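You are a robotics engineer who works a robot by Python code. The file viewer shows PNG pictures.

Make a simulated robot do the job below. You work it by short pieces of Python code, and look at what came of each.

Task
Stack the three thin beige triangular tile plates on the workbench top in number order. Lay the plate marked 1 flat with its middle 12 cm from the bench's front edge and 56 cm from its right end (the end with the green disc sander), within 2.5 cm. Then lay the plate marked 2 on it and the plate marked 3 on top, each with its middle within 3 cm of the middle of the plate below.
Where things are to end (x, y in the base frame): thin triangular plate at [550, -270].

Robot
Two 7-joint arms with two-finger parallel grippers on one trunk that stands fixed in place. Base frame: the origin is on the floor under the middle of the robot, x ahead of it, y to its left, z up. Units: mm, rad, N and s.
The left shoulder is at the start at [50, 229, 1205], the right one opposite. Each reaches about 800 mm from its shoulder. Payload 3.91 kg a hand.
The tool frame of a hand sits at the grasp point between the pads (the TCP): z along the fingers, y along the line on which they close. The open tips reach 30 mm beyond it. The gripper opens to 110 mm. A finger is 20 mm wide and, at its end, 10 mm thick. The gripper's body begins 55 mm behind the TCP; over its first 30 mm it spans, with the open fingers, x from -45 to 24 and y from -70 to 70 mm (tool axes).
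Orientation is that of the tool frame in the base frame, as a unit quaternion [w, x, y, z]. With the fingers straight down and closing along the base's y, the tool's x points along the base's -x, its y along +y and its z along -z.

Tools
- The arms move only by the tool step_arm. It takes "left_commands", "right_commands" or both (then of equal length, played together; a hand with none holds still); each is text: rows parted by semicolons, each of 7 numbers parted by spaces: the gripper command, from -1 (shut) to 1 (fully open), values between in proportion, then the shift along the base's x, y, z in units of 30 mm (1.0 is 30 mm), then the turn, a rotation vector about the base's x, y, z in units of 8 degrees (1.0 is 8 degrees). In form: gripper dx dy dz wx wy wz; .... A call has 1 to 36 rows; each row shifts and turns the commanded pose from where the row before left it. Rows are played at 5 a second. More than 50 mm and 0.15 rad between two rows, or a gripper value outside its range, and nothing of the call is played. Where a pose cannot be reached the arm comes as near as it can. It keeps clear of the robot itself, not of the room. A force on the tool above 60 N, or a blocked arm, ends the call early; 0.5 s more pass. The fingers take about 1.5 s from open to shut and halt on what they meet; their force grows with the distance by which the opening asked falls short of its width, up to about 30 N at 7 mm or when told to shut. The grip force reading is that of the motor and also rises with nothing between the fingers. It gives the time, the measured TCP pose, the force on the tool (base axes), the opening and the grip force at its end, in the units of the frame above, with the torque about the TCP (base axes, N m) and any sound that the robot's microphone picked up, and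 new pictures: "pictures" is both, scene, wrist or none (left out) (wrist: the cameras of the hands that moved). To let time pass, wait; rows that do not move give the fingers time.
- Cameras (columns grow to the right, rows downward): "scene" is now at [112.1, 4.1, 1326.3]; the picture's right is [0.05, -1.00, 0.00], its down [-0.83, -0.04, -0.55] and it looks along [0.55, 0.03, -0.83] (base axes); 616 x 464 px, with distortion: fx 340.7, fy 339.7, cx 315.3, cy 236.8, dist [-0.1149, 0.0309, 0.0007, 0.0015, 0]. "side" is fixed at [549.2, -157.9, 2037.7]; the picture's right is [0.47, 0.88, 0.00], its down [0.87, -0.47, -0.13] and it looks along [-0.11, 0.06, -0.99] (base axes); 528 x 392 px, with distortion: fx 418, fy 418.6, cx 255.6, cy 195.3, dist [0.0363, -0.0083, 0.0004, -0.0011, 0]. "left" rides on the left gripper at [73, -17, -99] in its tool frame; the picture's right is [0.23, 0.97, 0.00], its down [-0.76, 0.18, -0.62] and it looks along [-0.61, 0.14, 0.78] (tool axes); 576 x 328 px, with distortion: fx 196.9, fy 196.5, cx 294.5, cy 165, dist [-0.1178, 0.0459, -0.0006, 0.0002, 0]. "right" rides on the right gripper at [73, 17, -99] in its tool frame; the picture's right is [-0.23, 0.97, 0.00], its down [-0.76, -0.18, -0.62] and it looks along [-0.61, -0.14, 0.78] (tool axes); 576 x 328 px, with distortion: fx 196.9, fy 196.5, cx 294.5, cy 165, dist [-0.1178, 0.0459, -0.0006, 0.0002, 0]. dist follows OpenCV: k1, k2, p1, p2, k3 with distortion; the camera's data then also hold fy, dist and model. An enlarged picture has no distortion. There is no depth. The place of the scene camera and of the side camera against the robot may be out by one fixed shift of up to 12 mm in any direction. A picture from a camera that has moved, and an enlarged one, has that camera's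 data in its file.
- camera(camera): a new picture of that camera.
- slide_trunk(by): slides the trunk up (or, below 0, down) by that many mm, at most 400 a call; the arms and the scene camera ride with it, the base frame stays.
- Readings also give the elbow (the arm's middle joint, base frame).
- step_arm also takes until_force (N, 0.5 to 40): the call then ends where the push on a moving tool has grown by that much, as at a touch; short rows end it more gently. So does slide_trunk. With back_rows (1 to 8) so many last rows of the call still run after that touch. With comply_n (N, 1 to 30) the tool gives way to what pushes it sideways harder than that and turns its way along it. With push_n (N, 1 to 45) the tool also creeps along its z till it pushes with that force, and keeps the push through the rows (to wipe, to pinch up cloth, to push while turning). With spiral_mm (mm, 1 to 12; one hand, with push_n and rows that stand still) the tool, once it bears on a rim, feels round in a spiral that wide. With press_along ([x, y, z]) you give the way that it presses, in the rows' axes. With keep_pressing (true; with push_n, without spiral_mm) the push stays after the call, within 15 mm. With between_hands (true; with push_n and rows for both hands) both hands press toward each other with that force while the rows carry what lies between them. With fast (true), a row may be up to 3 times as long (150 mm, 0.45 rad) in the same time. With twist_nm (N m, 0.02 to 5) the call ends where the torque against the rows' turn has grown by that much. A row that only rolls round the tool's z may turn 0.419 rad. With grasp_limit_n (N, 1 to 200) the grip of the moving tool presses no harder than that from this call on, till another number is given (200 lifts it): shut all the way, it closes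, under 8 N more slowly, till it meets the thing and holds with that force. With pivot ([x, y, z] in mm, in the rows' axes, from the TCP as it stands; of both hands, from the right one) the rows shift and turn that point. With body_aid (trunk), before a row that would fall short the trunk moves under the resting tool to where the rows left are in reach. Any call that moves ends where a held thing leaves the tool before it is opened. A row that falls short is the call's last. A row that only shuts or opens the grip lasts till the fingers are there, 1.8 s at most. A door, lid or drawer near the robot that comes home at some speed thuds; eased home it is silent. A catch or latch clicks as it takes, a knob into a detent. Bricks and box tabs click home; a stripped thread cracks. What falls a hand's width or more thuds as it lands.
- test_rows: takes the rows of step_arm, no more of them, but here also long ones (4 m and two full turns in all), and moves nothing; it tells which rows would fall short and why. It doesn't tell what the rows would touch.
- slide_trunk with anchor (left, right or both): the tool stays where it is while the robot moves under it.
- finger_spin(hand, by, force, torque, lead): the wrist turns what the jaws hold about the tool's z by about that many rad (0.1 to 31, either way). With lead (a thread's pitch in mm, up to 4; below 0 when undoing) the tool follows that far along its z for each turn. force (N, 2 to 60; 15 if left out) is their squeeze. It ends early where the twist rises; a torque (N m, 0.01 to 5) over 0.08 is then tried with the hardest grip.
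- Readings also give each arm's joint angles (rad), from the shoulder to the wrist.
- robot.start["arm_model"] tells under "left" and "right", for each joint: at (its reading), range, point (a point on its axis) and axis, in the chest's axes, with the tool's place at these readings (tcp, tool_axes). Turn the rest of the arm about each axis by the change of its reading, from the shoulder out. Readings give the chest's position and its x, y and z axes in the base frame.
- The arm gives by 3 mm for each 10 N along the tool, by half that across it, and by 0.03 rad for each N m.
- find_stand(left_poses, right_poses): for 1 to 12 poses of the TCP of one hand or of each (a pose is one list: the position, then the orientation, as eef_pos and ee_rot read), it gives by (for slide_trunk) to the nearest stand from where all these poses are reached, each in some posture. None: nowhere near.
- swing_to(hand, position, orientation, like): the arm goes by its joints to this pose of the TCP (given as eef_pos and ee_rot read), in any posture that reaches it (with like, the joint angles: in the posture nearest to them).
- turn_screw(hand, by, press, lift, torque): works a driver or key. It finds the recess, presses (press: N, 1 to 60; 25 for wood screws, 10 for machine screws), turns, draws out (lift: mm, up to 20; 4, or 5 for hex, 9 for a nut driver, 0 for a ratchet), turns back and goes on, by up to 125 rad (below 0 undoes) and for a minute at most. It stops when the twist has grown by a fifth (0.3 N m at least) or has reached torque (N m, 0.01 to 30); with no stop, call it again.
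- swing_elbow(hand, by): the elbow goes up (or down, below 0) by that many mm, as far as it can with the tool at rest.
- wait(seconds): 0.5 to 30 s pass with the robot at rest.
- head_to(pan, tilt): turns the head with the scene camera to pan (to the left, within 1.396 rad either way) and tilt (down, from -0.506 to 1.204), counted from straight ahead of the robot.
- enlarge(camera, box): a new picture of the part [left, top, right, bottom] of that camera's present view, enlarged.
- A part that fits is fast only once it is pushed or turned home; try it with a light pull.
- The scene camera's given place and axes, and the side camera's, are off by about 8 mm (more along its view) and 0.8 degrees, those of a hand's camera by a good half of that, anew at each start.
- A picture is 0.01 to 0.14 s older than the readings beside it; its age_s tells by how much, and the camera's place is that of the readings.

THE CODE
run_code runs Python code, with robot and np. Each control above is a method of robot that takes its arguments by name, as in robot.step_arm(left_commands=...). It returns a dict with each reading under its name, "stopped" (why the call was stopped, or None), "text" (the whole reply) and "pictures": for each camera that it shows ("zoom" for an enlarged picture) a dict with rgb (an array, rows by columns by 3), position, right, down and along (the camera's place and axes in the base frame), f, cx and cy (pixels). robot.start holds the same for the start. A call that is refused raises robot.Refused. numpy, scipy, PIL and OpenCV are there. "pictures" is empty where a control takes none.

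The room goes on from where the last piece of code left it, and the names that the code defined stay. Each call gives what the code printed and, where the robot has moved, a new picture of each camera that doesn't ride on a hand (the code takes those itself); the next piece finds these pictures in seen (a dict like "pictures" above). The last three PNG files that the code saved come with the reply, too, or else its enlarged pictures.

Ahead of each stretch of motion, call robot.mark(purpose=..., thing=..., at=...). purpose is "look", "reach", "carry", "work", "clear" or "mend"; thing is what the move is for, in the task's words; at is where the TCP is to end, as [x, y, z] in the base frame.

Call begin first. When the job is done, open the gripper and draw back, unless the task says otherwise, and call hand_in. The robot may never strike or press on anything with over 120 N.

Request:
begin()

```text
The code runs in /workdir/runs/start0.
time_s: 0.0
left_eef_pos: [442.8, 102.6, 1087.0]
left_ee_rot: [-0.001, 0.0, 1.0, -0.001]
left_force: [0.6, 0.0, -0.1]
left_wrist_torque: [0.03, 0.03, -0.02]
left_gripper_width: 110.1
left_grip_force: 0.0
left_joint angles: [1.644, 0.55, -1.433, 1.766, -1.475, 1.731, -1.913]
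left_elbow: [323.2, 373.9, 1229.5]
right_eef_pos: [377.8, -295.7, 1134.0]
right_ee_rot: [-0.001, 0.002, 1.0, 0.0]
right_force: [-0.3, -0.5, -0.3]
right_wrist_torque: [0.0, 0.01, 0.01]
right_gripper_width: 110.0
right_grip_force: 0.0
right_joint angles: [-0.332, 2.288, 0.419, 2.03, 2.185, -1.285, 0.642]
right_elbow: [135.0, -458.0, 1398.0]
trunk travel left (down, up): [-425.0, 78.0]
chest position: [-0.1, -0.2, 1204.8]
chest axes: [[1.0, 0.0, 0.0], [0.0, 1.0, 0.0], [0.0, 0.0, 1.0]]
head pan, tilt: [0.049, 0.986]
at 0 s; pictures: scene, side
```

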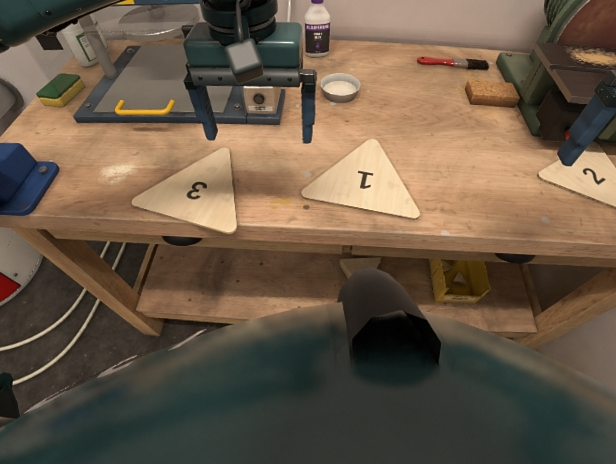

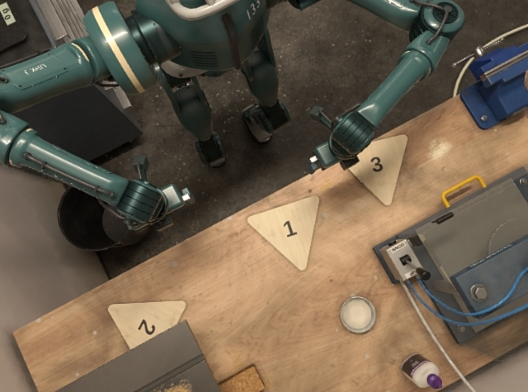

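```python
import cv2, json
from PIL import Image
print(robot.start.keys())
for k,v in robot.start['pictures'].items():
    print(k,{a:b for a,b in v.items() if a!='rgb'})
print(robot.start['arm_model'])
def save(p,name,s=1):
    im=Image.fromarray(np.asarray(p['rgb']).astype(np.uint8))
    if s!=1: im=im.resize((int(im.width*s),int(im.height*s)),Image.LANCZOS)
    im.save(name)
P0=robot.start['pictures']
save(P0['scene'],'scene0.png',2.5);save(P0['side'],'side0.png',2.5)
l=robot.camera(camera='left');r=robot.camera(camera='right')
print(l['text'])
L0=l['pictures']['left'];R0=r['pictures']['right']
Image.fromarray(np.vstack([L0['rgb'],R0['rgb']])).resize((1152,1312),Image.LANCZOS).save('wr0.png')
```

```text
dict_keys(['stopped', 'text', 'time_s', 'left_eef_pos', 'left_ee_rot', 'left_force', 'left_wrist_torque', 'left_gripper_width', 'left_grip_force', 'left_joint angles', 'left_elbow', 'right_eef_pos', 'right_ee_rot', 'right_force', 'right_wrist_torque', 'right_gripper_width', 'right_grip_force', 'right_joint angles', 'right_elbow', 'trunk travel left (down, up)', 'chest position', 'chest axes', 'head pan, tilt', 'pictures', 'arm_model'])
scene {'position': array([ 112.1,    4.1, 1326.3]), 'right': array([ 0.049 , -0.9988,  0.    ]), 'down': array([-0.8328, -0.0409, -0.5521]), 'along': array([ 0.5514,  0.0271, -0.8338]), 'f': 340.7, 'cx': 315.3, 'cy': 236.8, 'fy': 339.7, 'dist': array([-0.1149,  0.0309,  0.0007,  0.0015,  0.    ]), 'model': 'radial', 'age_s': 0.049}
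right {'position': array([ 305.8, -279.8, 1233.3]), 'right': array([ 2.282e-01,  9.736e-01, -8.000e-04]), 'down': array([ 0.7617, -0.178 ,  0.623 ]), 'along': array([ 0.6065, -0.1428, -0.7823]), 'f': 196.9, 'cx': 294.5, 'cy': 165.0, 'fy': 196.5, 'dist': array([-0.1178,  0.0459, -0.0006,  0.0002,  0.    ]), 'model': 'radial', 'age_s': 0.05}
left {'position': array([ 366.7,   86. , 1187.5]), 'right': array([-2.262e-01,  9.741e-01,  3.000e-04]), 'down': array([0.7618, 0.1767, 0.6232]), 'along': array([ 0.6069,  0.1412, -0.7821]), 'f': 196.9, 'cx': 294.5, 'cy': 165.0, 'fy': 196.5, 'dist': array([-0.1178,  0.0459, -0.0006,  0.0002,  0.    ]), 'model': 'radial', 'age_s': 0.053}
side {'position': array([ 549.2, -157.9, 2037.7]), 'right': array([0.471 , 0.8821, 0.    ]), 'down': array([ 0.8748, -0.4671, -0.129 ]), 'along': array([-0.1138,  0.0607, -0.9916]), 'f': 418.0, 'cx': 255.6, 'cy': 195.3, 'fy': 418.6, 'dist': array([ 0.0363, -0.0083,  0.0004, -0.0011,  0.    ]), 'model': 'radial', 'age_s': 0.064}
{'left': {'at': [1.6434, 0.5496, -1.43204, 1.76575, -1.47463, 1.73172, -1.91323], 'range': [[-1.15192, 2.96706], [-0.40143, 2.56563], [-2.56563, 2.56563], [0.03491, 2.51327], [-2.86234, 2.86234], [-2.00713, 2.00713], [-3.00197, 3.00197]], 'point': [[50.0, 164.6, 0.0], [50.0, 229.0, 0.0], [129.1, 277.6, 5.8], [323.8, 374.0, 22.7], [374.2, 291.8, 40.0], [441.9, 102.1, 72.6], [441.9, 102.1, 17.6]], 'axis': [[0.0, -1.0, 0.0], [-0.0726, 0.0, 0.9974], [-0.8505, -0.5224, -0.0619], [0.1439, -0.1179, -0.9825], [-0.3316, 0.9297, -0.1601], [0.9419, 0.3359, 0.0], [0.0001, -0.0001, 1.0]], 'slides': [False, False, False, False, False, False, False], 'tcp': [441.9, 102.1, -117.4], 'tool_axes': [[-1.0, -0.0001, 0.0001], [-0.0001, 1.0, 0.0001], [-0.0001, 0.0001, -1.0]]}, 'right': {'at': [-0.33214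, 2.2883, 0.41888, 2.03052, 2.18602, -1.28369, 0.64263], 'range': [[-1.15192, 2.96706], [-0.40143, 2.56563], [-2.56563, 2.56563], [0.03491, 2.51327], [-2.86234, 2.86234], [-2.00713, 2.00713], [-3.00197, 3.00197]], 'point': [[50.0, -164.6, 0.0], [50.0, -229.0, 0.0], [69.9, -299.1, 57.8], [135.7, -457.2, 192.5], [221.9, -413.2, 176.4], [378.6, -296.1, 118.7], [378.6, -296.1, 63.7]], 'axis': [[0.0, -1.0, 0.0], [-0.9454, 0.0, 0.326], [0.2144, -0.7534, 0.6216], [-0.1601, 0.6007, 0.7833], [0.7684, 0.574, -0.2831], [0.5984, -0.8012, -0.0001], [0.0, 0.0001, -1.0]], 'slides': [False, False, False, False, False, False, False], 'tcp': [378.6, -296.1, -71.3], 'tool_axes': [[-1.0, 0.0011, 0.0], [0.0011, 1.0, 0.0001], [0.0, 0.0001, -1.0]]}}
taken
at 0 s; pictures: scene0.png, side0.png, wr0.png
```

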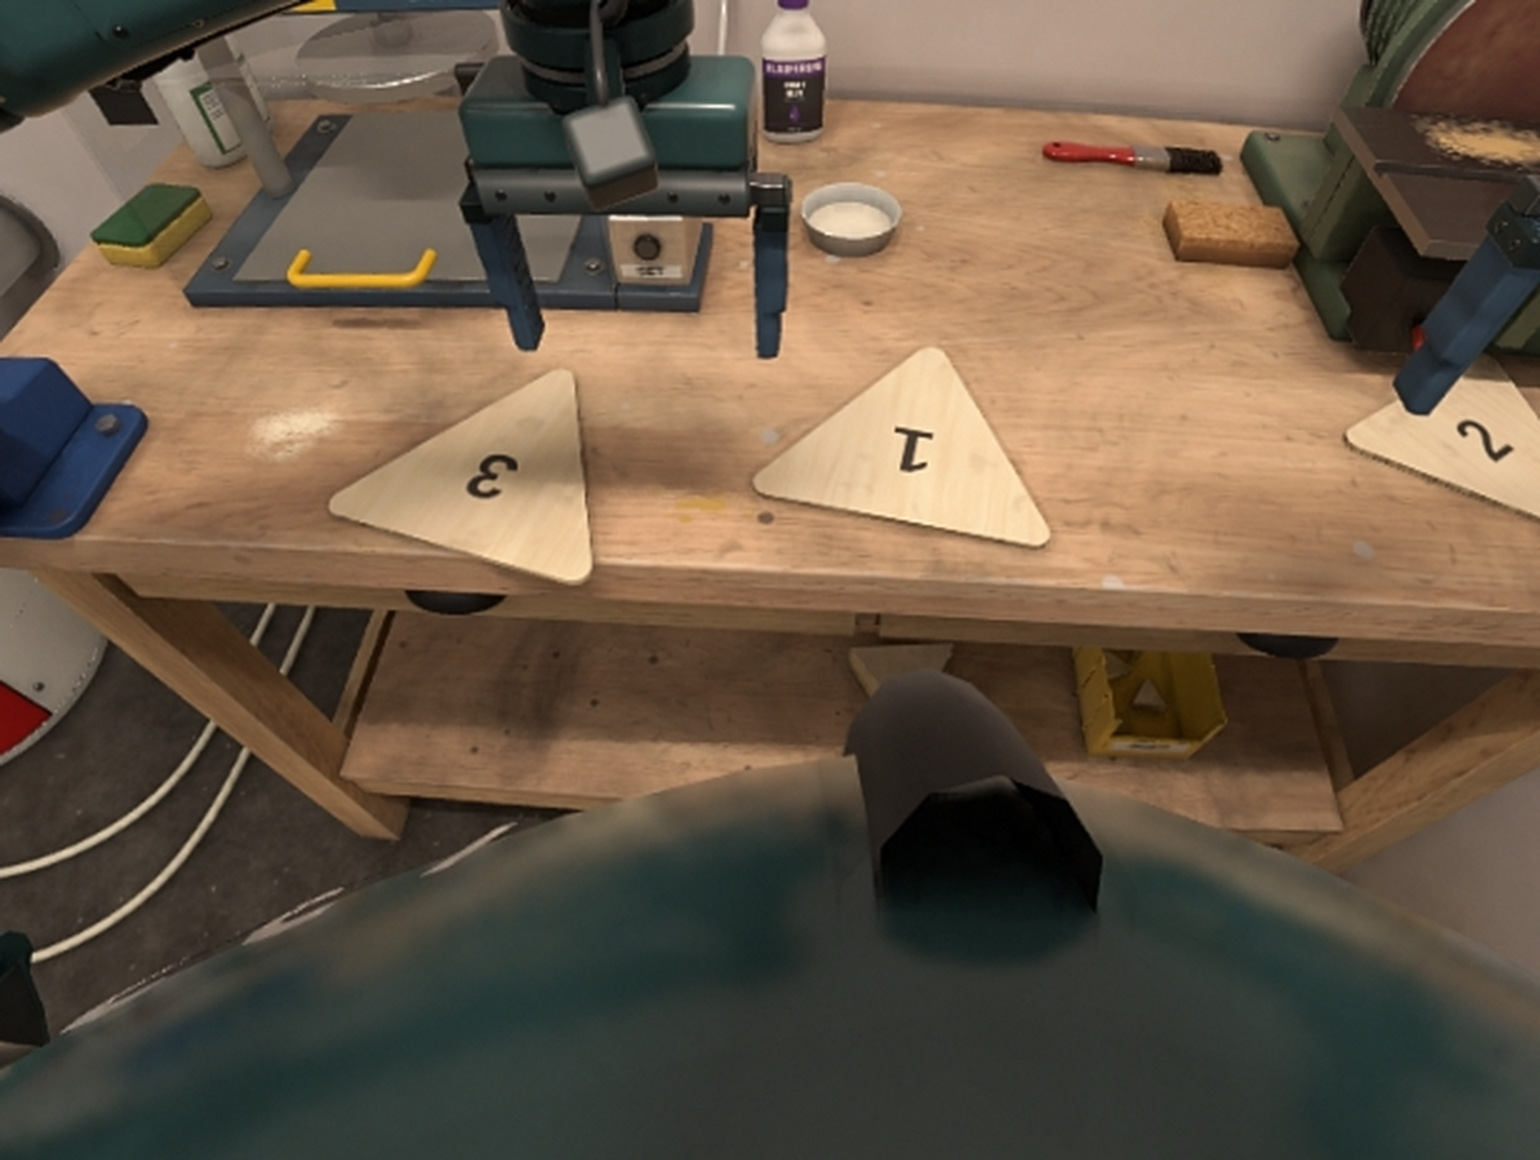

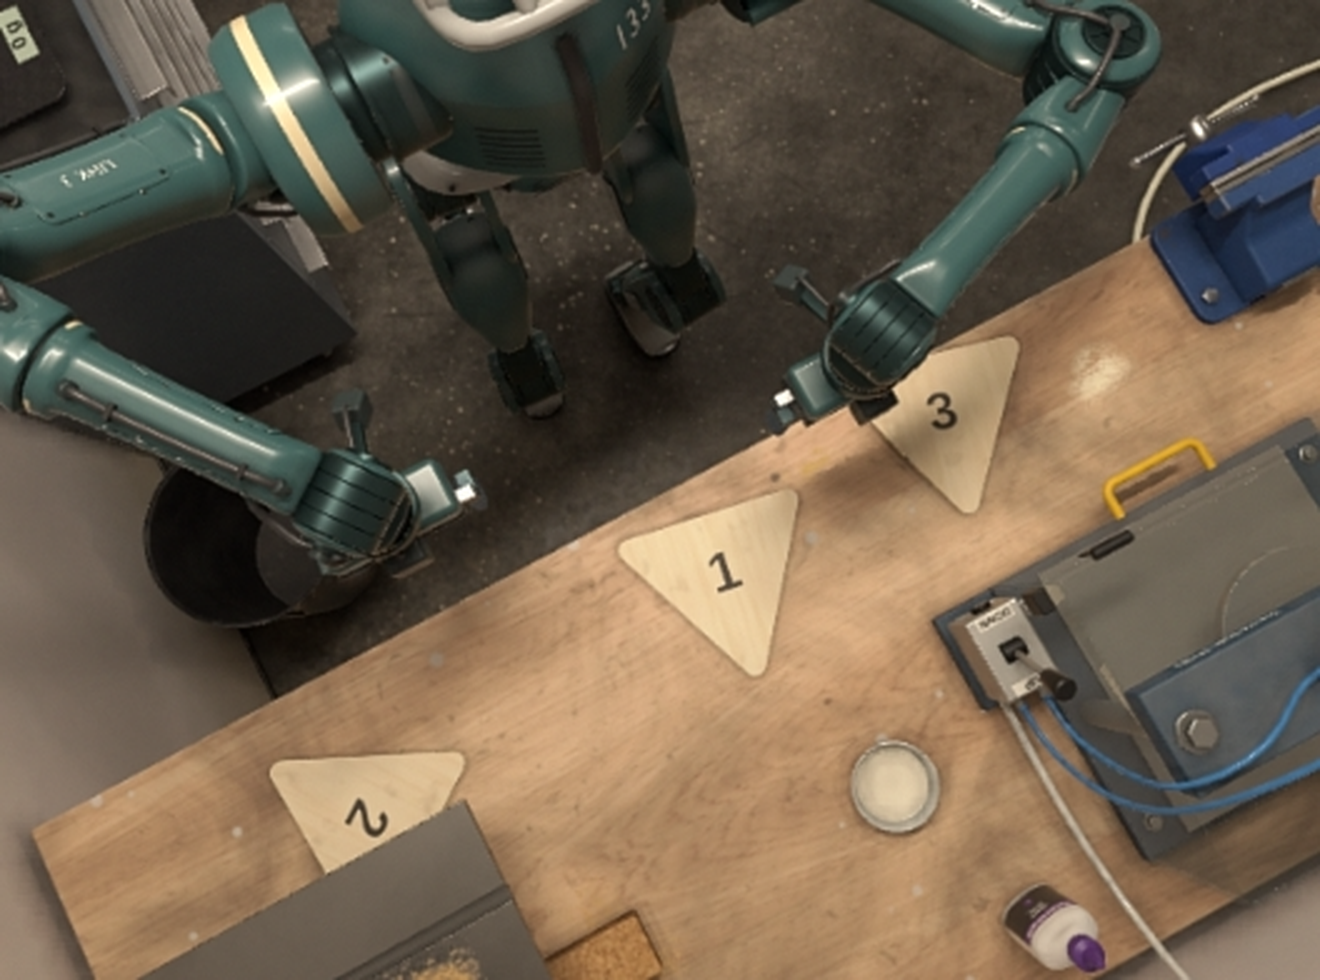

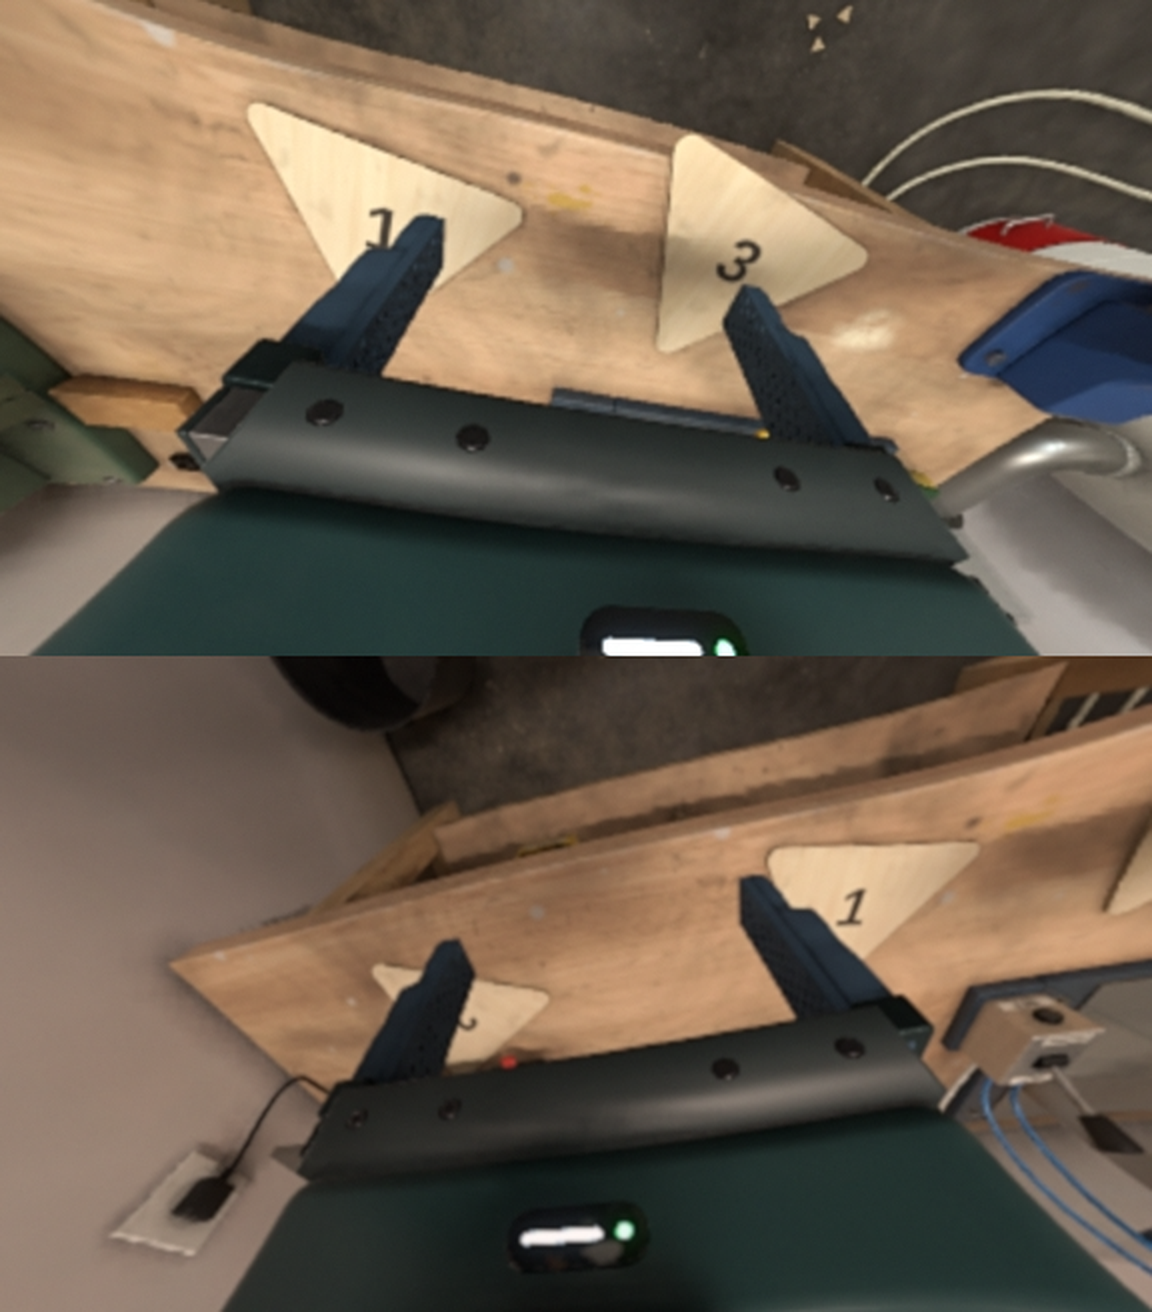

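```python
def ray(p,u,v):
    K=np.array([[p['f'],0,p['cx']],[0,p.get('fy',p['f']),p['cy']],[0,0,1.]])
    d=p.get('dist',None)
    if d is None: d=np.zeros(5)
    xy=cv2.undistortPointsIter(np.array([[[u,v]]],float),K,np.array(d,float),None,None,(cv2.TERM_CRITERIA_COUNT|cv2.TERM_CRITERIA_EPS,100,1e-9))[0,0]
    r=xy[0]*np.array(p['right'])+xy[1]*np.array(p['down'])+np.array(p['along'])
    return np.array(p['position'],float),r/np.linalg.norm(r)
def onz(p,u,v,z):
    o,r=ray(p,u,v);return o+r*(z-o[2])/r[2]
def proj(p,X):
    X=np.atleast_2d(X)-p['position']
    c=np.stack([X@p['right'],X@p['down'],X@p['along']],1)
    K=np.array([[p['f'],0,p['cx']],[0,p.get('fy',p['f']),p['cy']],[0,0,1.]])
    d=p.get('dist',None)
    if d is None: d=np.zeros(5)
    return cv2.projectPoints(c,np.zeros(3),np.zeros(3),K,np.array(d,float))[0][:,0]
def tri(obs):
    A=np.zeros((3,3));b=np.zeros(3);rs=[]
    for p,u,v in obs:
        o,r=ray(p,u,v);M=np.eye(3)-np.outer(r,r);A+=M;b+=M@o;rs.append((o,M))
    X=np.linalg.solve(A,b)
    return X,[round(float(np.linalg.norm(M@(X-o))),1) for o,M in rs]
np.set_printoptions(precision=2,suppress=True)
S=P0['scene'];D=P0['side']
def f(x,y,s=2.5): return ((x+.5)/s-.5,(y+.5)/s-.5)
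print('knot',tri([(S,*f(766,518)),(D,*f(775,477)),(L0,*f(514,178,2)),(R0,*f(973,821-656,2))]))
print('knot',tri([(S,*f(766,518)),(D,*f(775,477))]))
print('knot',tri([(L0,*f(514,178,2)),(R0,*f(973,821-656,2))]))
print('spot',tri([(S,*f(770,436)),(D,*f(812,538)),(L0,*f(505,265,2)),(R0,*f(948,898-656,2))]))
print('spot2',tri([(S,*f(1363,549)),(D,*f(437,660)),(R0,*f(537,912-656,2))]))
print('spot3',tri([(S,*f(1113,582)),(D,*f(572,546)),(L0,*f(160,35,2)),(R0,*f(722,832-656,2))]))
Z={}
Z['s1']=robot.enlarge(camera='scene',box=[290,125,430,230])['pictures']['zoom']
Z['s3']=robot.enlarge(camera='scene',box=[120,140,260,245])['pictures']['zoom']
Z['s2']=robot.enlarge(camera='scene',box=[476,110,616,215])['pictures']['zoom']
for k in Z: save(Z[k],k+'.png');print({a:b for a,b in Z[k].items() if a!='rgb'},Z[k]['rgb'].shape)
```

```text
knot (array([474.88,  46.96, 871.18]), [9.4, 7.3, 2.4, 0.9])
knot (array([474.28,  45.69, 872.92]), [8.3, 8.3])
knot (array([475.82,  48.84, 869.02]), [0.9, 0.9])
spot (array([554.03,  49.33, 872.11]), [10.1, 7.8, 1.4, 1.5])
spot2 (array([ 475.35, -376.04,  870.83]), [6.4, 4.2, 3.3])
spot3 (array([ 433.43, -187.86,  874.93]), [5.2, 5.5, 2.5, 2.9])
{'position': array([ 112.1,    4.1, 1326.3]), 'right': array([ 0.05, -1.  ,  0.  ]), 'down': array([-0.83, -0.04, -0.55]), 'along': array([ 0.55,  0.03, -0.83]), 'f': 1455.1, 'cx': 112.1, 'cy': 490.9, 'age_s': 0.049} (462, 616, 3)
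{'position': array([ 112.1,    4.1, 1326.3]), 'right': array([ 0.05, -1.  ,  0.  ]), 'down': array([-0.83, -0.04, -0.55]), 'along': array([ 0.55,  0.03, -0.83]), 'f': 1400.4, 'cx': 844.0, 'cy': 423.3, 'age_s': 0.049} (462, 616, 3)
{'position': array([ 112.1,    4.1, 1326.3]), 'right': array([ 0.05, -1.  ,  0.  ]), 'down': array([-0.83, -0.04, -0.55]), 'along': array([ 0.55,  0.03, -0.83]), 'f': 1279.4, 'cx': -617.9, 'cy': 535.1, 'age_s': 0.049} (462, 616, 3)
at 0 s; pictures: s1.png, s3.png, s2.png
```

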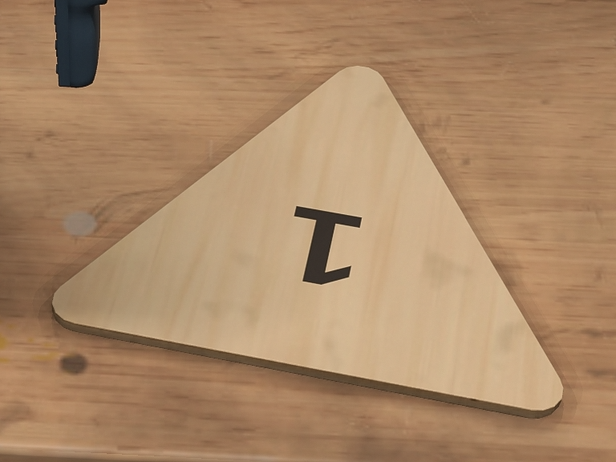

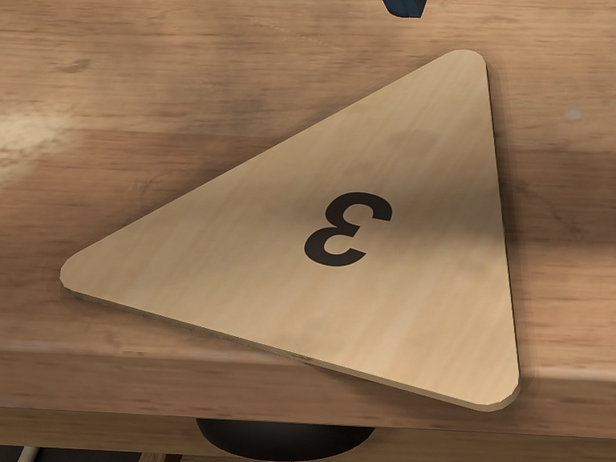

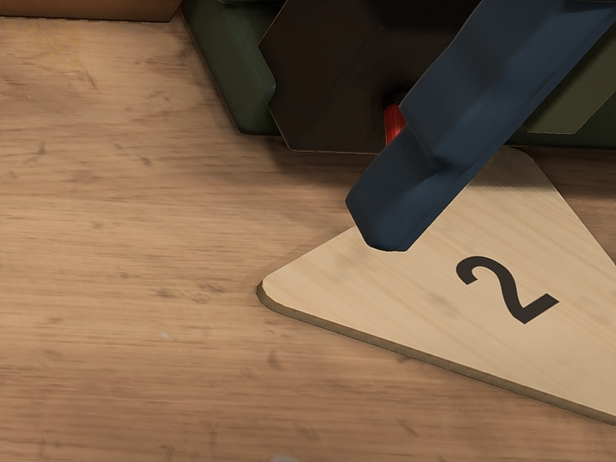

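```python
Z['d1']=robot.enlarge(camera='side',box=[215,170,365,282])['pictures']['zoom']
Z['d3']=robot.enlarge(camera='side',box=[320,110,470,222])['pictures']['zoom']
Z['d2']=robot.enlarge(camera='side',box=[0,240,204,392])['pictures']['zoom']
for k in ['d1','d3','d2']: save(Z[k],k+'.png',2);print({a:b for a,b in Z[k].items() if a!='rgb'},Z[k]['rgb'].shape)
```

```text
{'position': array([ 549.2, -157.9, 2037.7]), 'right': array([0.47, 0.88, 0.  ]), 'down': array([ 0.87, -0.47, -0.13]), 'along': array([-0.11,  0.06, -0.99]), 'f': 1470.3, 'cx': 143.2, 'cy': 88.7, 'age_s': 0.064} (393, 528, 3)
{'position': array([ 549.2, -157.9, 2037.7]), 'right': array([0.47, 0.88, 0.  ]), 'down': array([ 0.87, -0.47, -0.13]), 'along': array([-0.11,  0.06, -0.99]), 'f': 1470.3, 'cx': -223.5, 'cy': 299.0, 'age_s': 0.064} (393, 528, 3)
{'position': array([ 549.2, -157.9, 2037.7]), 'right': array([0.47, 0.88, 0.  ]), 'down': array([ 0.87, -0.47, -0.13]), 'along': array([-0.11,  0.06, -0.99]), 'f': 1089.2, 'cx': 658.7, 'cy': -114.7, 'age_s': 0.064} (393, 528, 3)
at 0 s; pictures: d1.png, d3.png, d2.png
```

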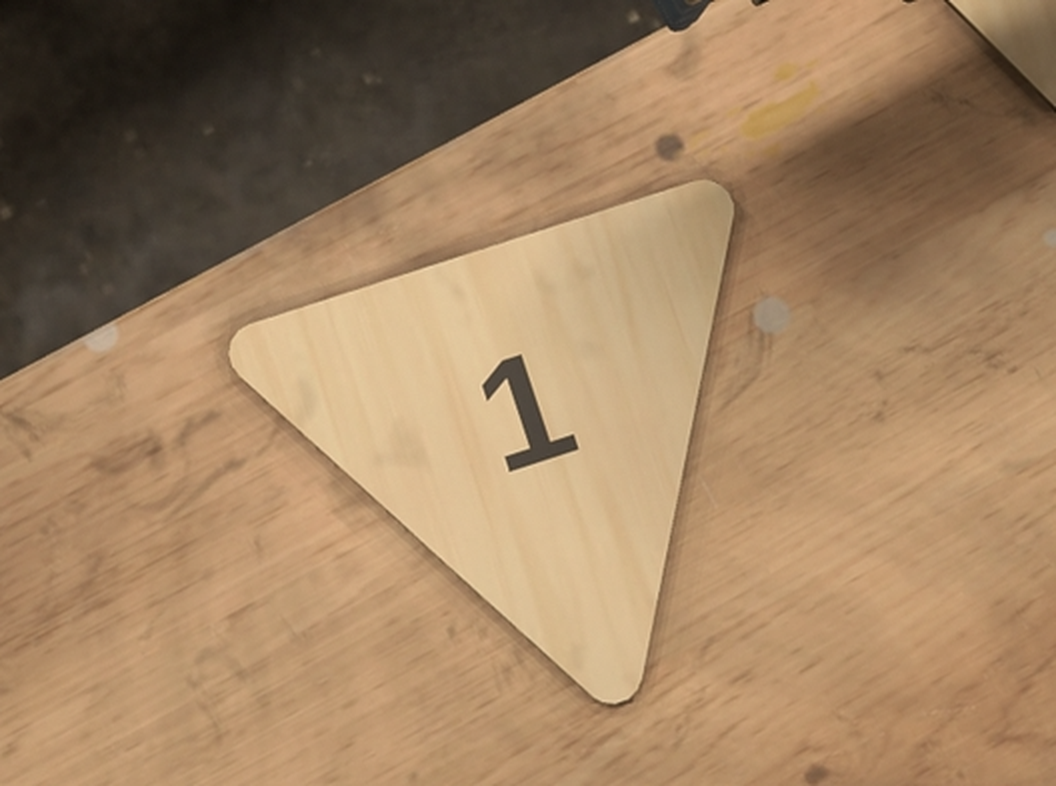

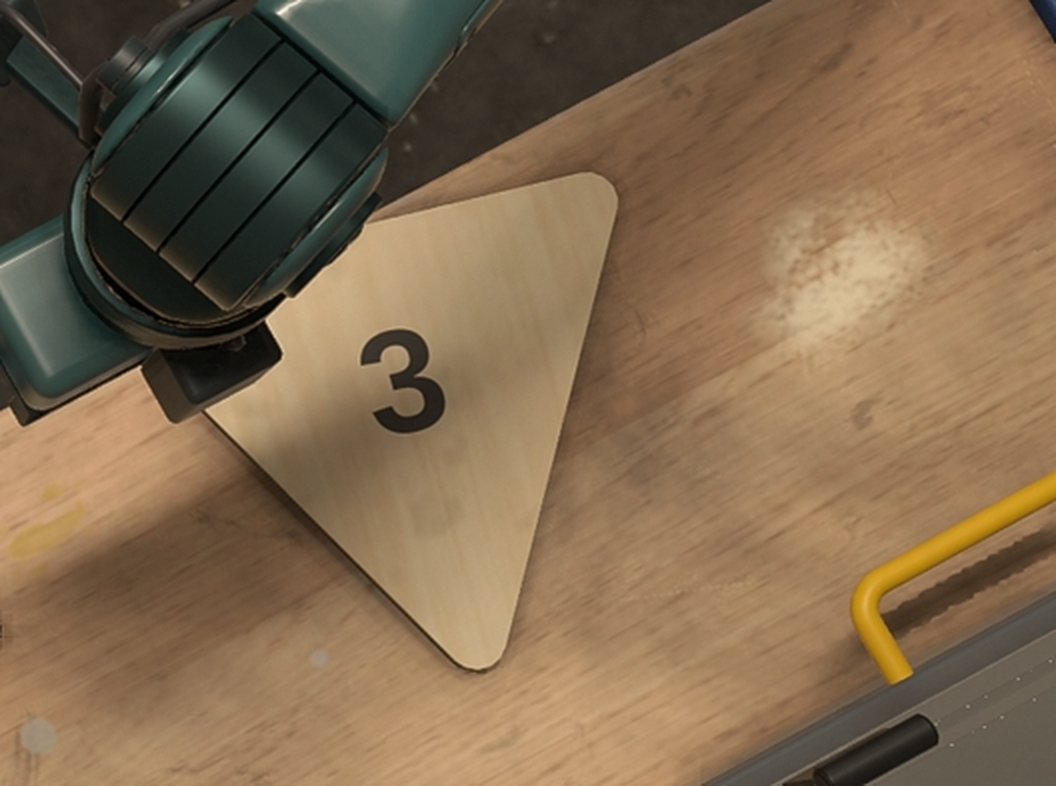

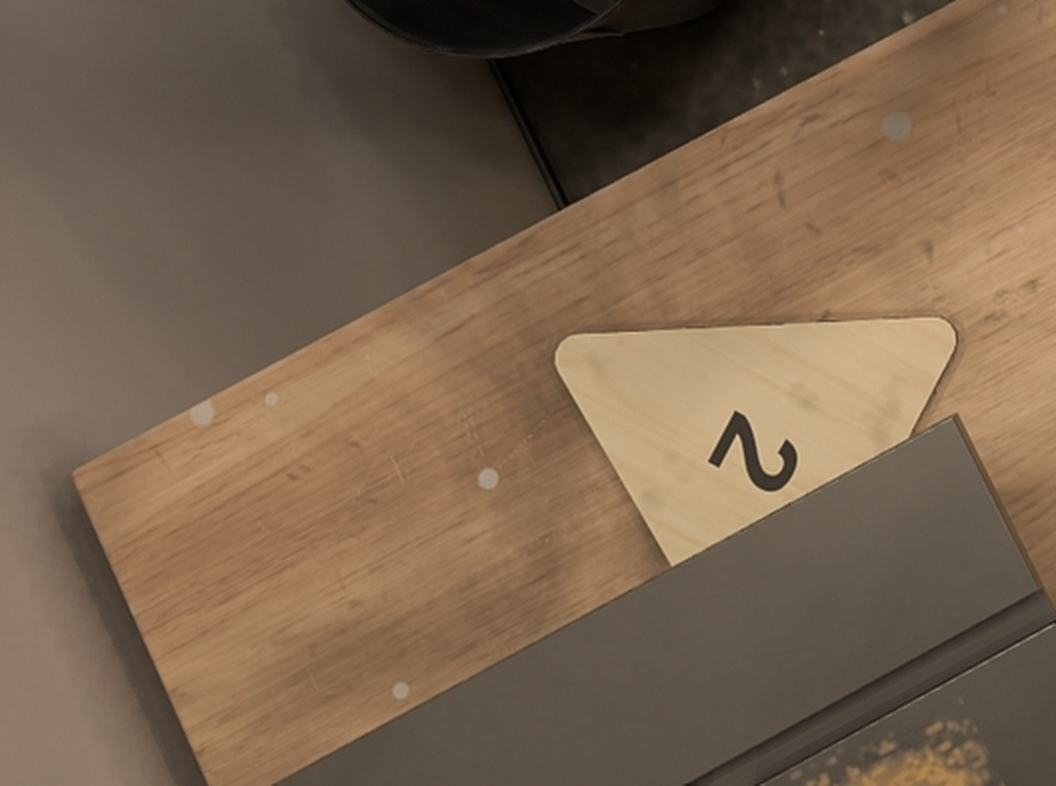

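```python
Z['l1']=robot.enlarge(camera='left',box=[60,0,300,160])['pictures']['zoom']
Z['l3']=robot.enlarge(camera='left',box=[240,40,480,190])['pictures']['zoom']
Z['r2']=robot.enlarge(camera='right',box=[70,90,310,230])['pictures']['zoom']
Z['r1']=robot.enlarge(camera='right',box=[330,30,570,170])['pictures']['zoom']
for k in ['l1','l3','r2','r1']: print({a:b for a,b in Z[k].items() if a!='rgb'},Z[k]['rgb'].shape)
save(Z['l1'],'l1.png',2);save(Z['l3'],'l3.png',2)
Image.fromarray(np.vstack([Z['r2']['rgb'],Z['r1']['rgb']])).resize((Z['r2']['rgb'].shape[1]*2,Z['r2']['rgb'].shape[0]*4),Image.LANCZOS).save('r21.png')
```

```text
{'position': array([ 366.7,   86. , 1187.5]), 'right': array([-0.23,  0.97,  0.  ]), 'down': array([0.76, 0.18, 0.62]), 'along': array([ 0.61,  0.14, -0.78]), 'f': 370.2, 'cx': 519.6, 'cy': 335.6, 'age_s': 0.053} (326, 576, 3)
{'position': array([ 366.7,   86. , 1187.5]), 'right': array([-0.23,  0.97,  0.  ]), 'down': array([0.76, 0.18, 0.62]), 'along': array([ 0.61,  0.14, -0.78]), 'f': 396.6, 'cx': 144.0, 'cy': 271.5, 'age_s': 0.053} (326, 576, 3)
{'position': array([ 305.8, -279.8, 1233.3]), 'right': array([ 0.23,  0.97, -0.  ]), 'down': array([ 0.76, -0.18,  0.62]), 'along': array([ 0.61, -0.14, -0.78]), 'f': 425.9, 'cx': 533.0, 'cy': 174.1, 'age_s': 0.05} (326, 576, 3)
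{'position': array([ 305.8, -279.8, 1233.3]), 'right': array([ 0.23,  0.97, -0.  ]), 'down': array([ 0.76, -0.18,  0.62]), 'along': array([ 0.61, -0.14, -0.78]), 'f': 423.8, 'cx': -59.9, 'cy': 314.3, 'age_s': 0.05} (326, 576, 3)
at 0 s; pictures: l1.png, l3.png, r21.png
```

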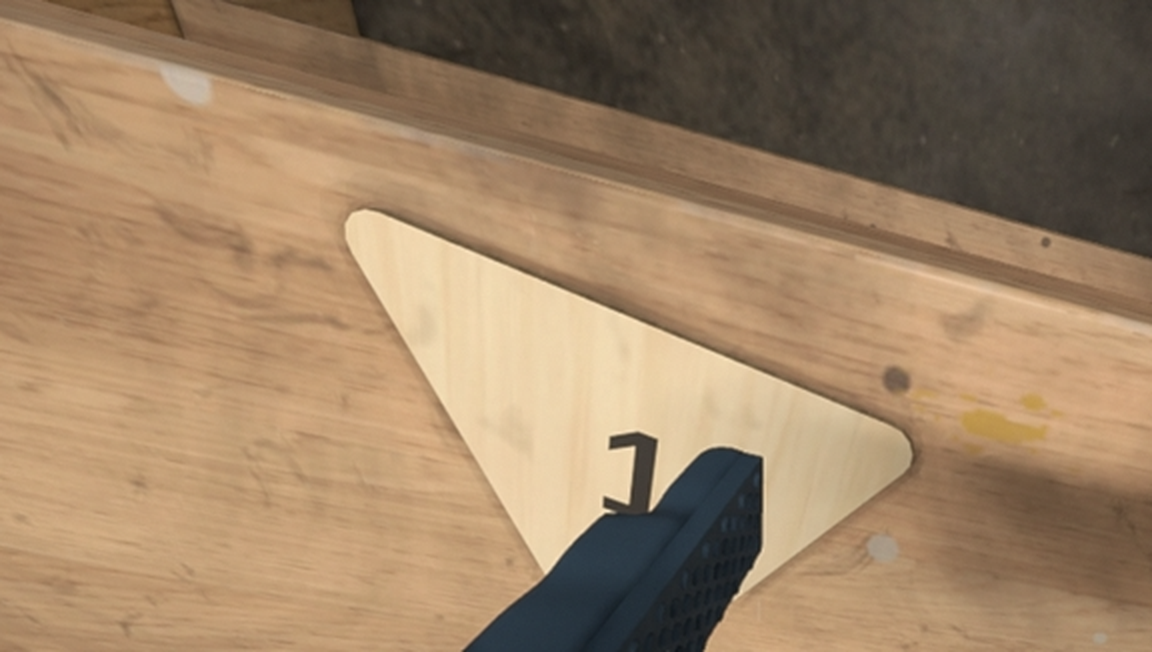

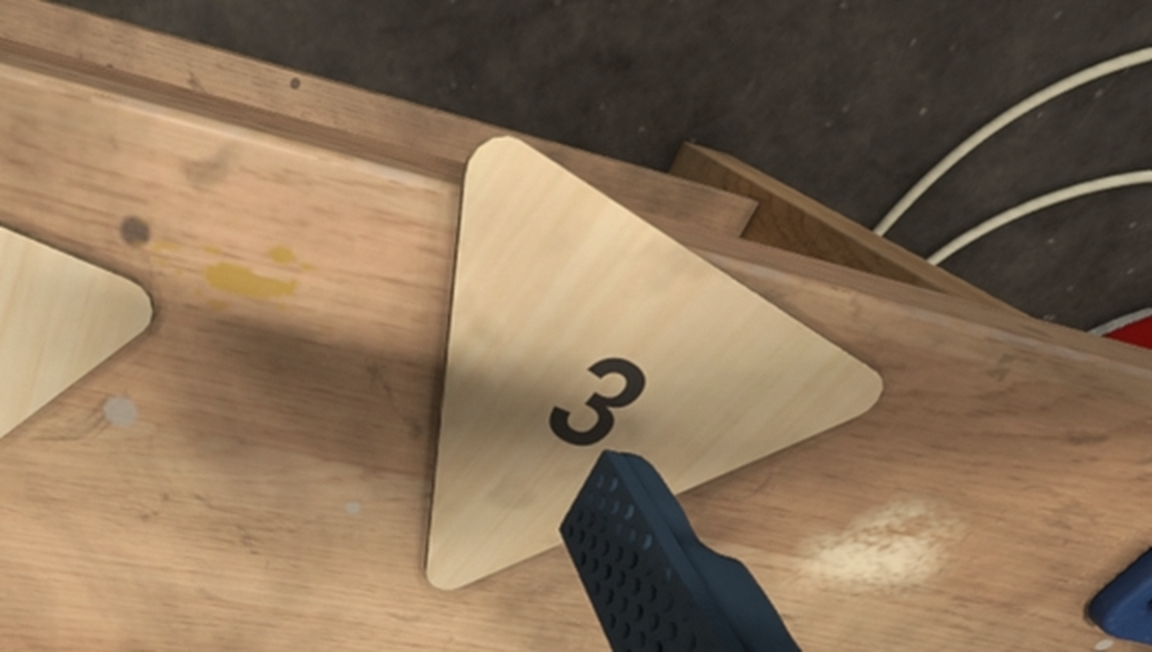

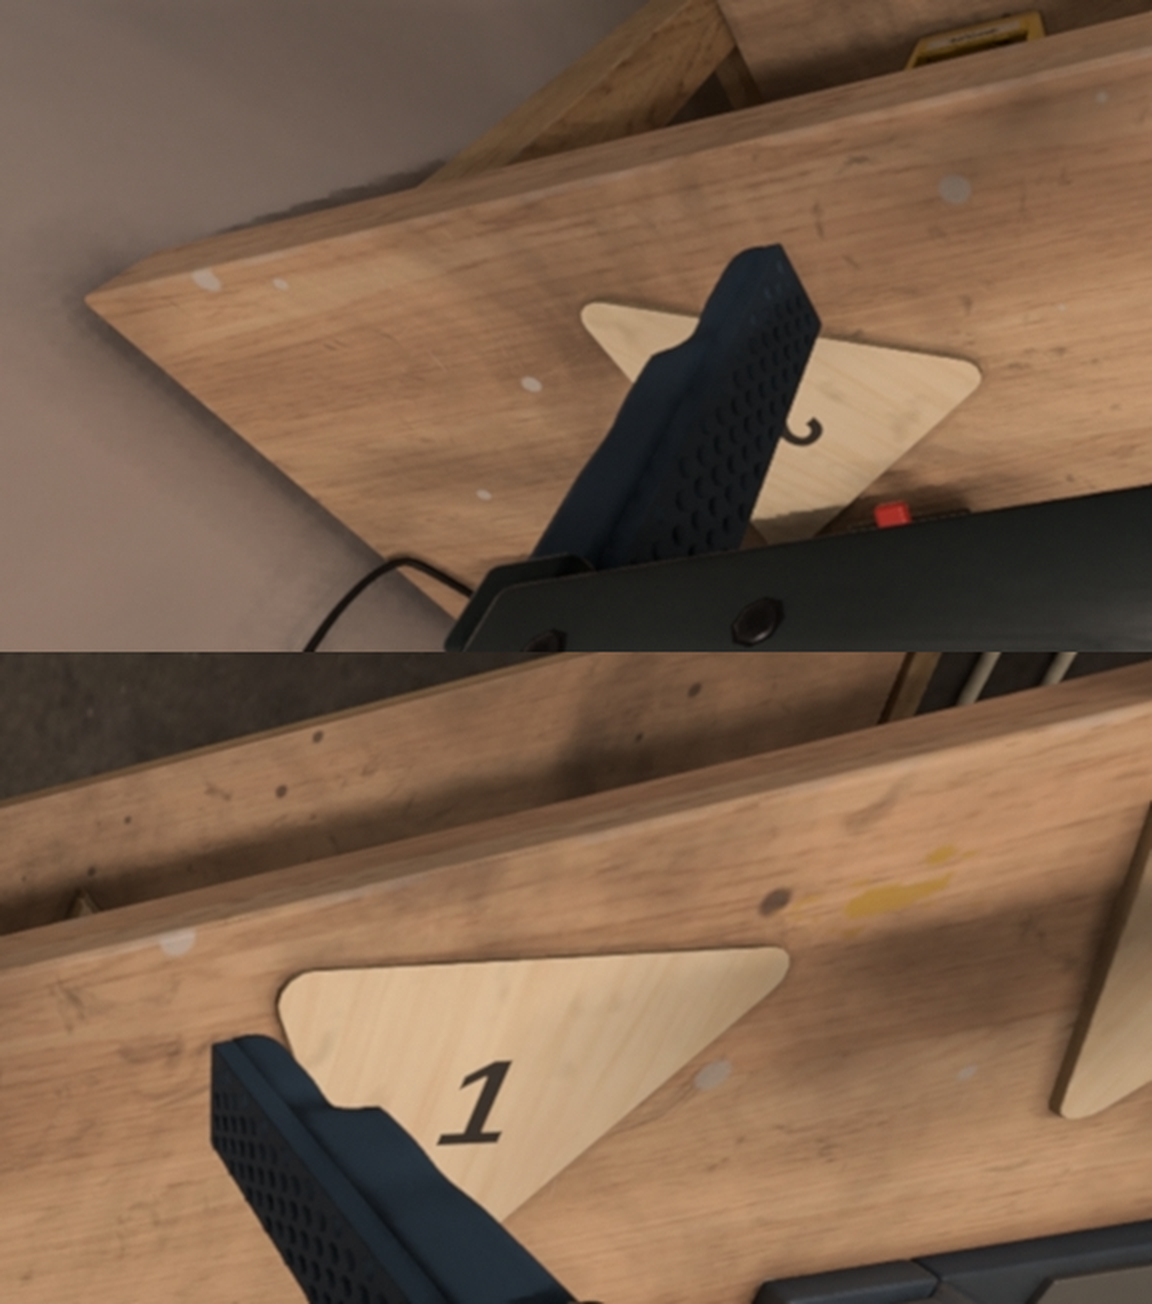

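```python
from scipy.optimize import least_squares
from scipy.spatial.transform import Rotation as Rot
def h2(x,y): return ((x+.5)/2-.5,(y+.5)/2-.5)
Z['S']=S;Z['D']=D;Z['L']=L0;Z['R']=R0
camof=lambda k:{'s':0,'d':1,'l':2,'r':3}[k[0].lower()]
feat={
'knot':[('s1',73,363),('d1',*h2(669,147)),('l1',*h2(896,379)),('l3',*h2(134,230)),('r1',*h2(775,250))],
'spot':[('s1',79,223),('d1',*h2(771,315)),('d3',*h2(38,736)),('l1',*h2(882,548)),('l3',*h2(120,411)),('r1',*h2(712,423))],
'small':[('s3',573,115),('d3',*h2(319,658)),('l1',*h2(1100,638)),('l3',*h2(352,508)),('r1',*h2(966,421))],
'spot2':[('S',*f(1363,549)),('d2',*h2(896,126)),('r2',*h2(954,189))],
'spot4':[('d2',*h2(488,478)),('r2',*h2(531,384))],
'spot5':[('d2',*h2(401,690)),('r2',*h2(484,494))],
'spot6':[('d2',*h2(271,399)),('r2',*h2(280,284))],
'espot':[('d1',*h2(101,338)),('l1',*h2(187,85)),('r1',*h2(177,290)),('S',*f(1113,582))],
'corner':[('d2',*h2(73,473)),('r2',*h2(86,299))],
'tiny':[('s2',164,335),('d2',*h2(1019,230)),('r2',*h2(1063,307))],
'P1a':[('s1',362,218),('d1',*h2(509,471)),('r1',*h2(437,492))],
'P1b':[('s1',297,206),('d1',*h2(578,449)),('r1',*h2(499,489))],
'P2a':[('s2',525,324),('d2',*h2(738,411))],
'P2b':[('s2',559,302),('d2',*h2(708,461))],
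}
def corr(p,c):
    q=dict(p);R=Rot.from_rotvec(c[3:]).as_matrix()
    q['position']=np.array(p['position'])+c[:3]
    for k in ['right','down','along']: q[k]=R@np.array(p[k])
    return q
names=list(feat)
X0=np.array([onz(Z[feat[n][0][0]],*feat[n][0][1:],870)[:2] for n in names])
def res(x):
    C=x[:24].reshape(4,6);h=x[24];t=x[25];X=x[26:].reshape(-1,2);r=[]
    for i,n in enumerate(names):
        z=h+(t if n[0]=='P' else 0)
        for k,u,v in feat[n]:
            r+=list((proj(corr(Z[k],C[camof(k)]),[*X[i],z])[0]-[u,v])/0.7)
    for j,(a,b) in enumerate([(8,.008),(8,.008),(3,.005),(3,.005)]):
        r+=list(C[j,:3]/a)+list(C[j,3:]/b)
    r.append((t-4.5)/2)
    return np.array(r)
sol=least_squares(res,np.r_[np.zeros(24),870,4.5,X0.ravel()],x_scale='jac')
C=sol.x[:24].reshape(4,6);H=sol.x[24]
print(C[:,:3],np.degrees(C[:,3:]),H,sol.x[25],np.sqrt(np.mean(sol.fun**2)),np.abs(sol.fun).max())
cov=np.linalg.inv(sol.jac.T@sol.jac);print('sd',np.sqrt(np.diag(cov))[24:30])
FX=dict(zip(names,sol.x[26:].reshape(-1,2)));print(FX)
def topview(p,z,x0=350,x1=800,y0=-880,y1=480,s=1.0):
    xs=np.arange(x1,x0,-1/s);ys=np.arange(y1,y0,-1/s)
    XX,YY=np.meshgrid(xs,ys,indexing='ij')
    Pn=np.stack([XX.ravel(),YY.ravel(),np.full(XX.size,z)],1)
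    X=Pn-p['position'];c=np.stack([X@p['right'],X@p['down'],X@p['along']],1)
    a=c[:,0]/c[:,2];b=c[:,1]/c[:,2];r2=a*a+b*b
    d=p.get('dist',None)
    if d is None:d=np.zeros(5)
    k=1+d[0]*r2+d[1]*r2**2
    u=(a*k+2*d[2]*a*b+d[3]*(r2+2*a*a))*p['f']+p['cx'];v=(b*k+d[2]*(r2+2*b*b)+2*d[3]*a*b)*p.get('fy',p['f'])+p['cy']
    u[c[:,2]<1]=-100
    im=cv2.remap(np.asarray(p['rgb']).astype(np.uint8),u.reshape(XX.shape).astype(np.float32),v.reshape(XX.shape).astype(np.float32),cv2.INTER_CUBIC)
    return im
def grid(im,x0,x1,y0,y1,s,step=50):
    im=im.copy();ov=im.copy()
    for x in range(int(np.ceil(x0/step))*step,x1+1,step):
        r=int(round((x1-x)*s));cv2.line(ov,(0,r),(im.shape[1],r),(0,255,255),1);cv2.putText(im,str(x),(2,r-2),0,.4,(255,255,255),1);cv2.putText(ov,str(x),(2,r-2),0,.4,(255,255,255),1)
    for y in range(int(np.ceil(y0/step))*step,y1+1,step):
        c=int(round((y1-y)*s));cv2.line(ov,(c,0),(c,im.shape[0]),(0,255,255),1);cv2.putText(im,str(y),(c+2,12),0,.4,(255,255,255),1);cv2.putText(ov,str(y),(c+2,12),0,.4,(255,255,255),1)
    return cv2.addWeighted(im,.7,ov,.3,0)
b=(350,800,-880,480,1.1)
Image.fromarray(np.vstack([grid(topview(corr(D,C[1]),H+4,*b),*b),grid(topview(corr(S,C[0]),H+4,*b),*b)])).save('top.png')
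```

```text
[[-4.96  8.85  8.78]
 [-2.56 -1.61 -5.83]
 [ 4.29 -1.1  -4.16]
 [-3.23  0.08  3.75]] [[-0.08 -0.45  0.53]
 [-0.06  0.01 -0.21]
 [-0.15  0.03  0.33]
 [ 0.35  0.02 -0.18]] 878.1937958282776 6.549381880148114 0.5674621589224506 1.7612860869719174
sd [3.64 0.45 2.54 2.49 2.89 2.55]
{'knot': array([475.21,  49.47]), 'spot': array([552.69,  52.33]), 'small': array([578.5 , 164.94]), 'spot2': array([ 474.81, -372.6 ]), 'spot4': array([ 534.28, -637.52]), 'spot5': array([ 607.13, -720.97]), 'spot6': array([ 445.78, -719.15]), 'espot': array([ 435.58, -184.09]), 'corner': array([ 431.06, -823.49]), 'tiny': array([ 552.78, -339.42]), 'P1a': array([556.67, -68.47]), 'P1b': array([561.98, -40.7 ]), 'P2a': array([ 564.15, -508.71]), 'P2b': array([ 579.95, -531.84])}
at 0 s; pictures: top.png
```

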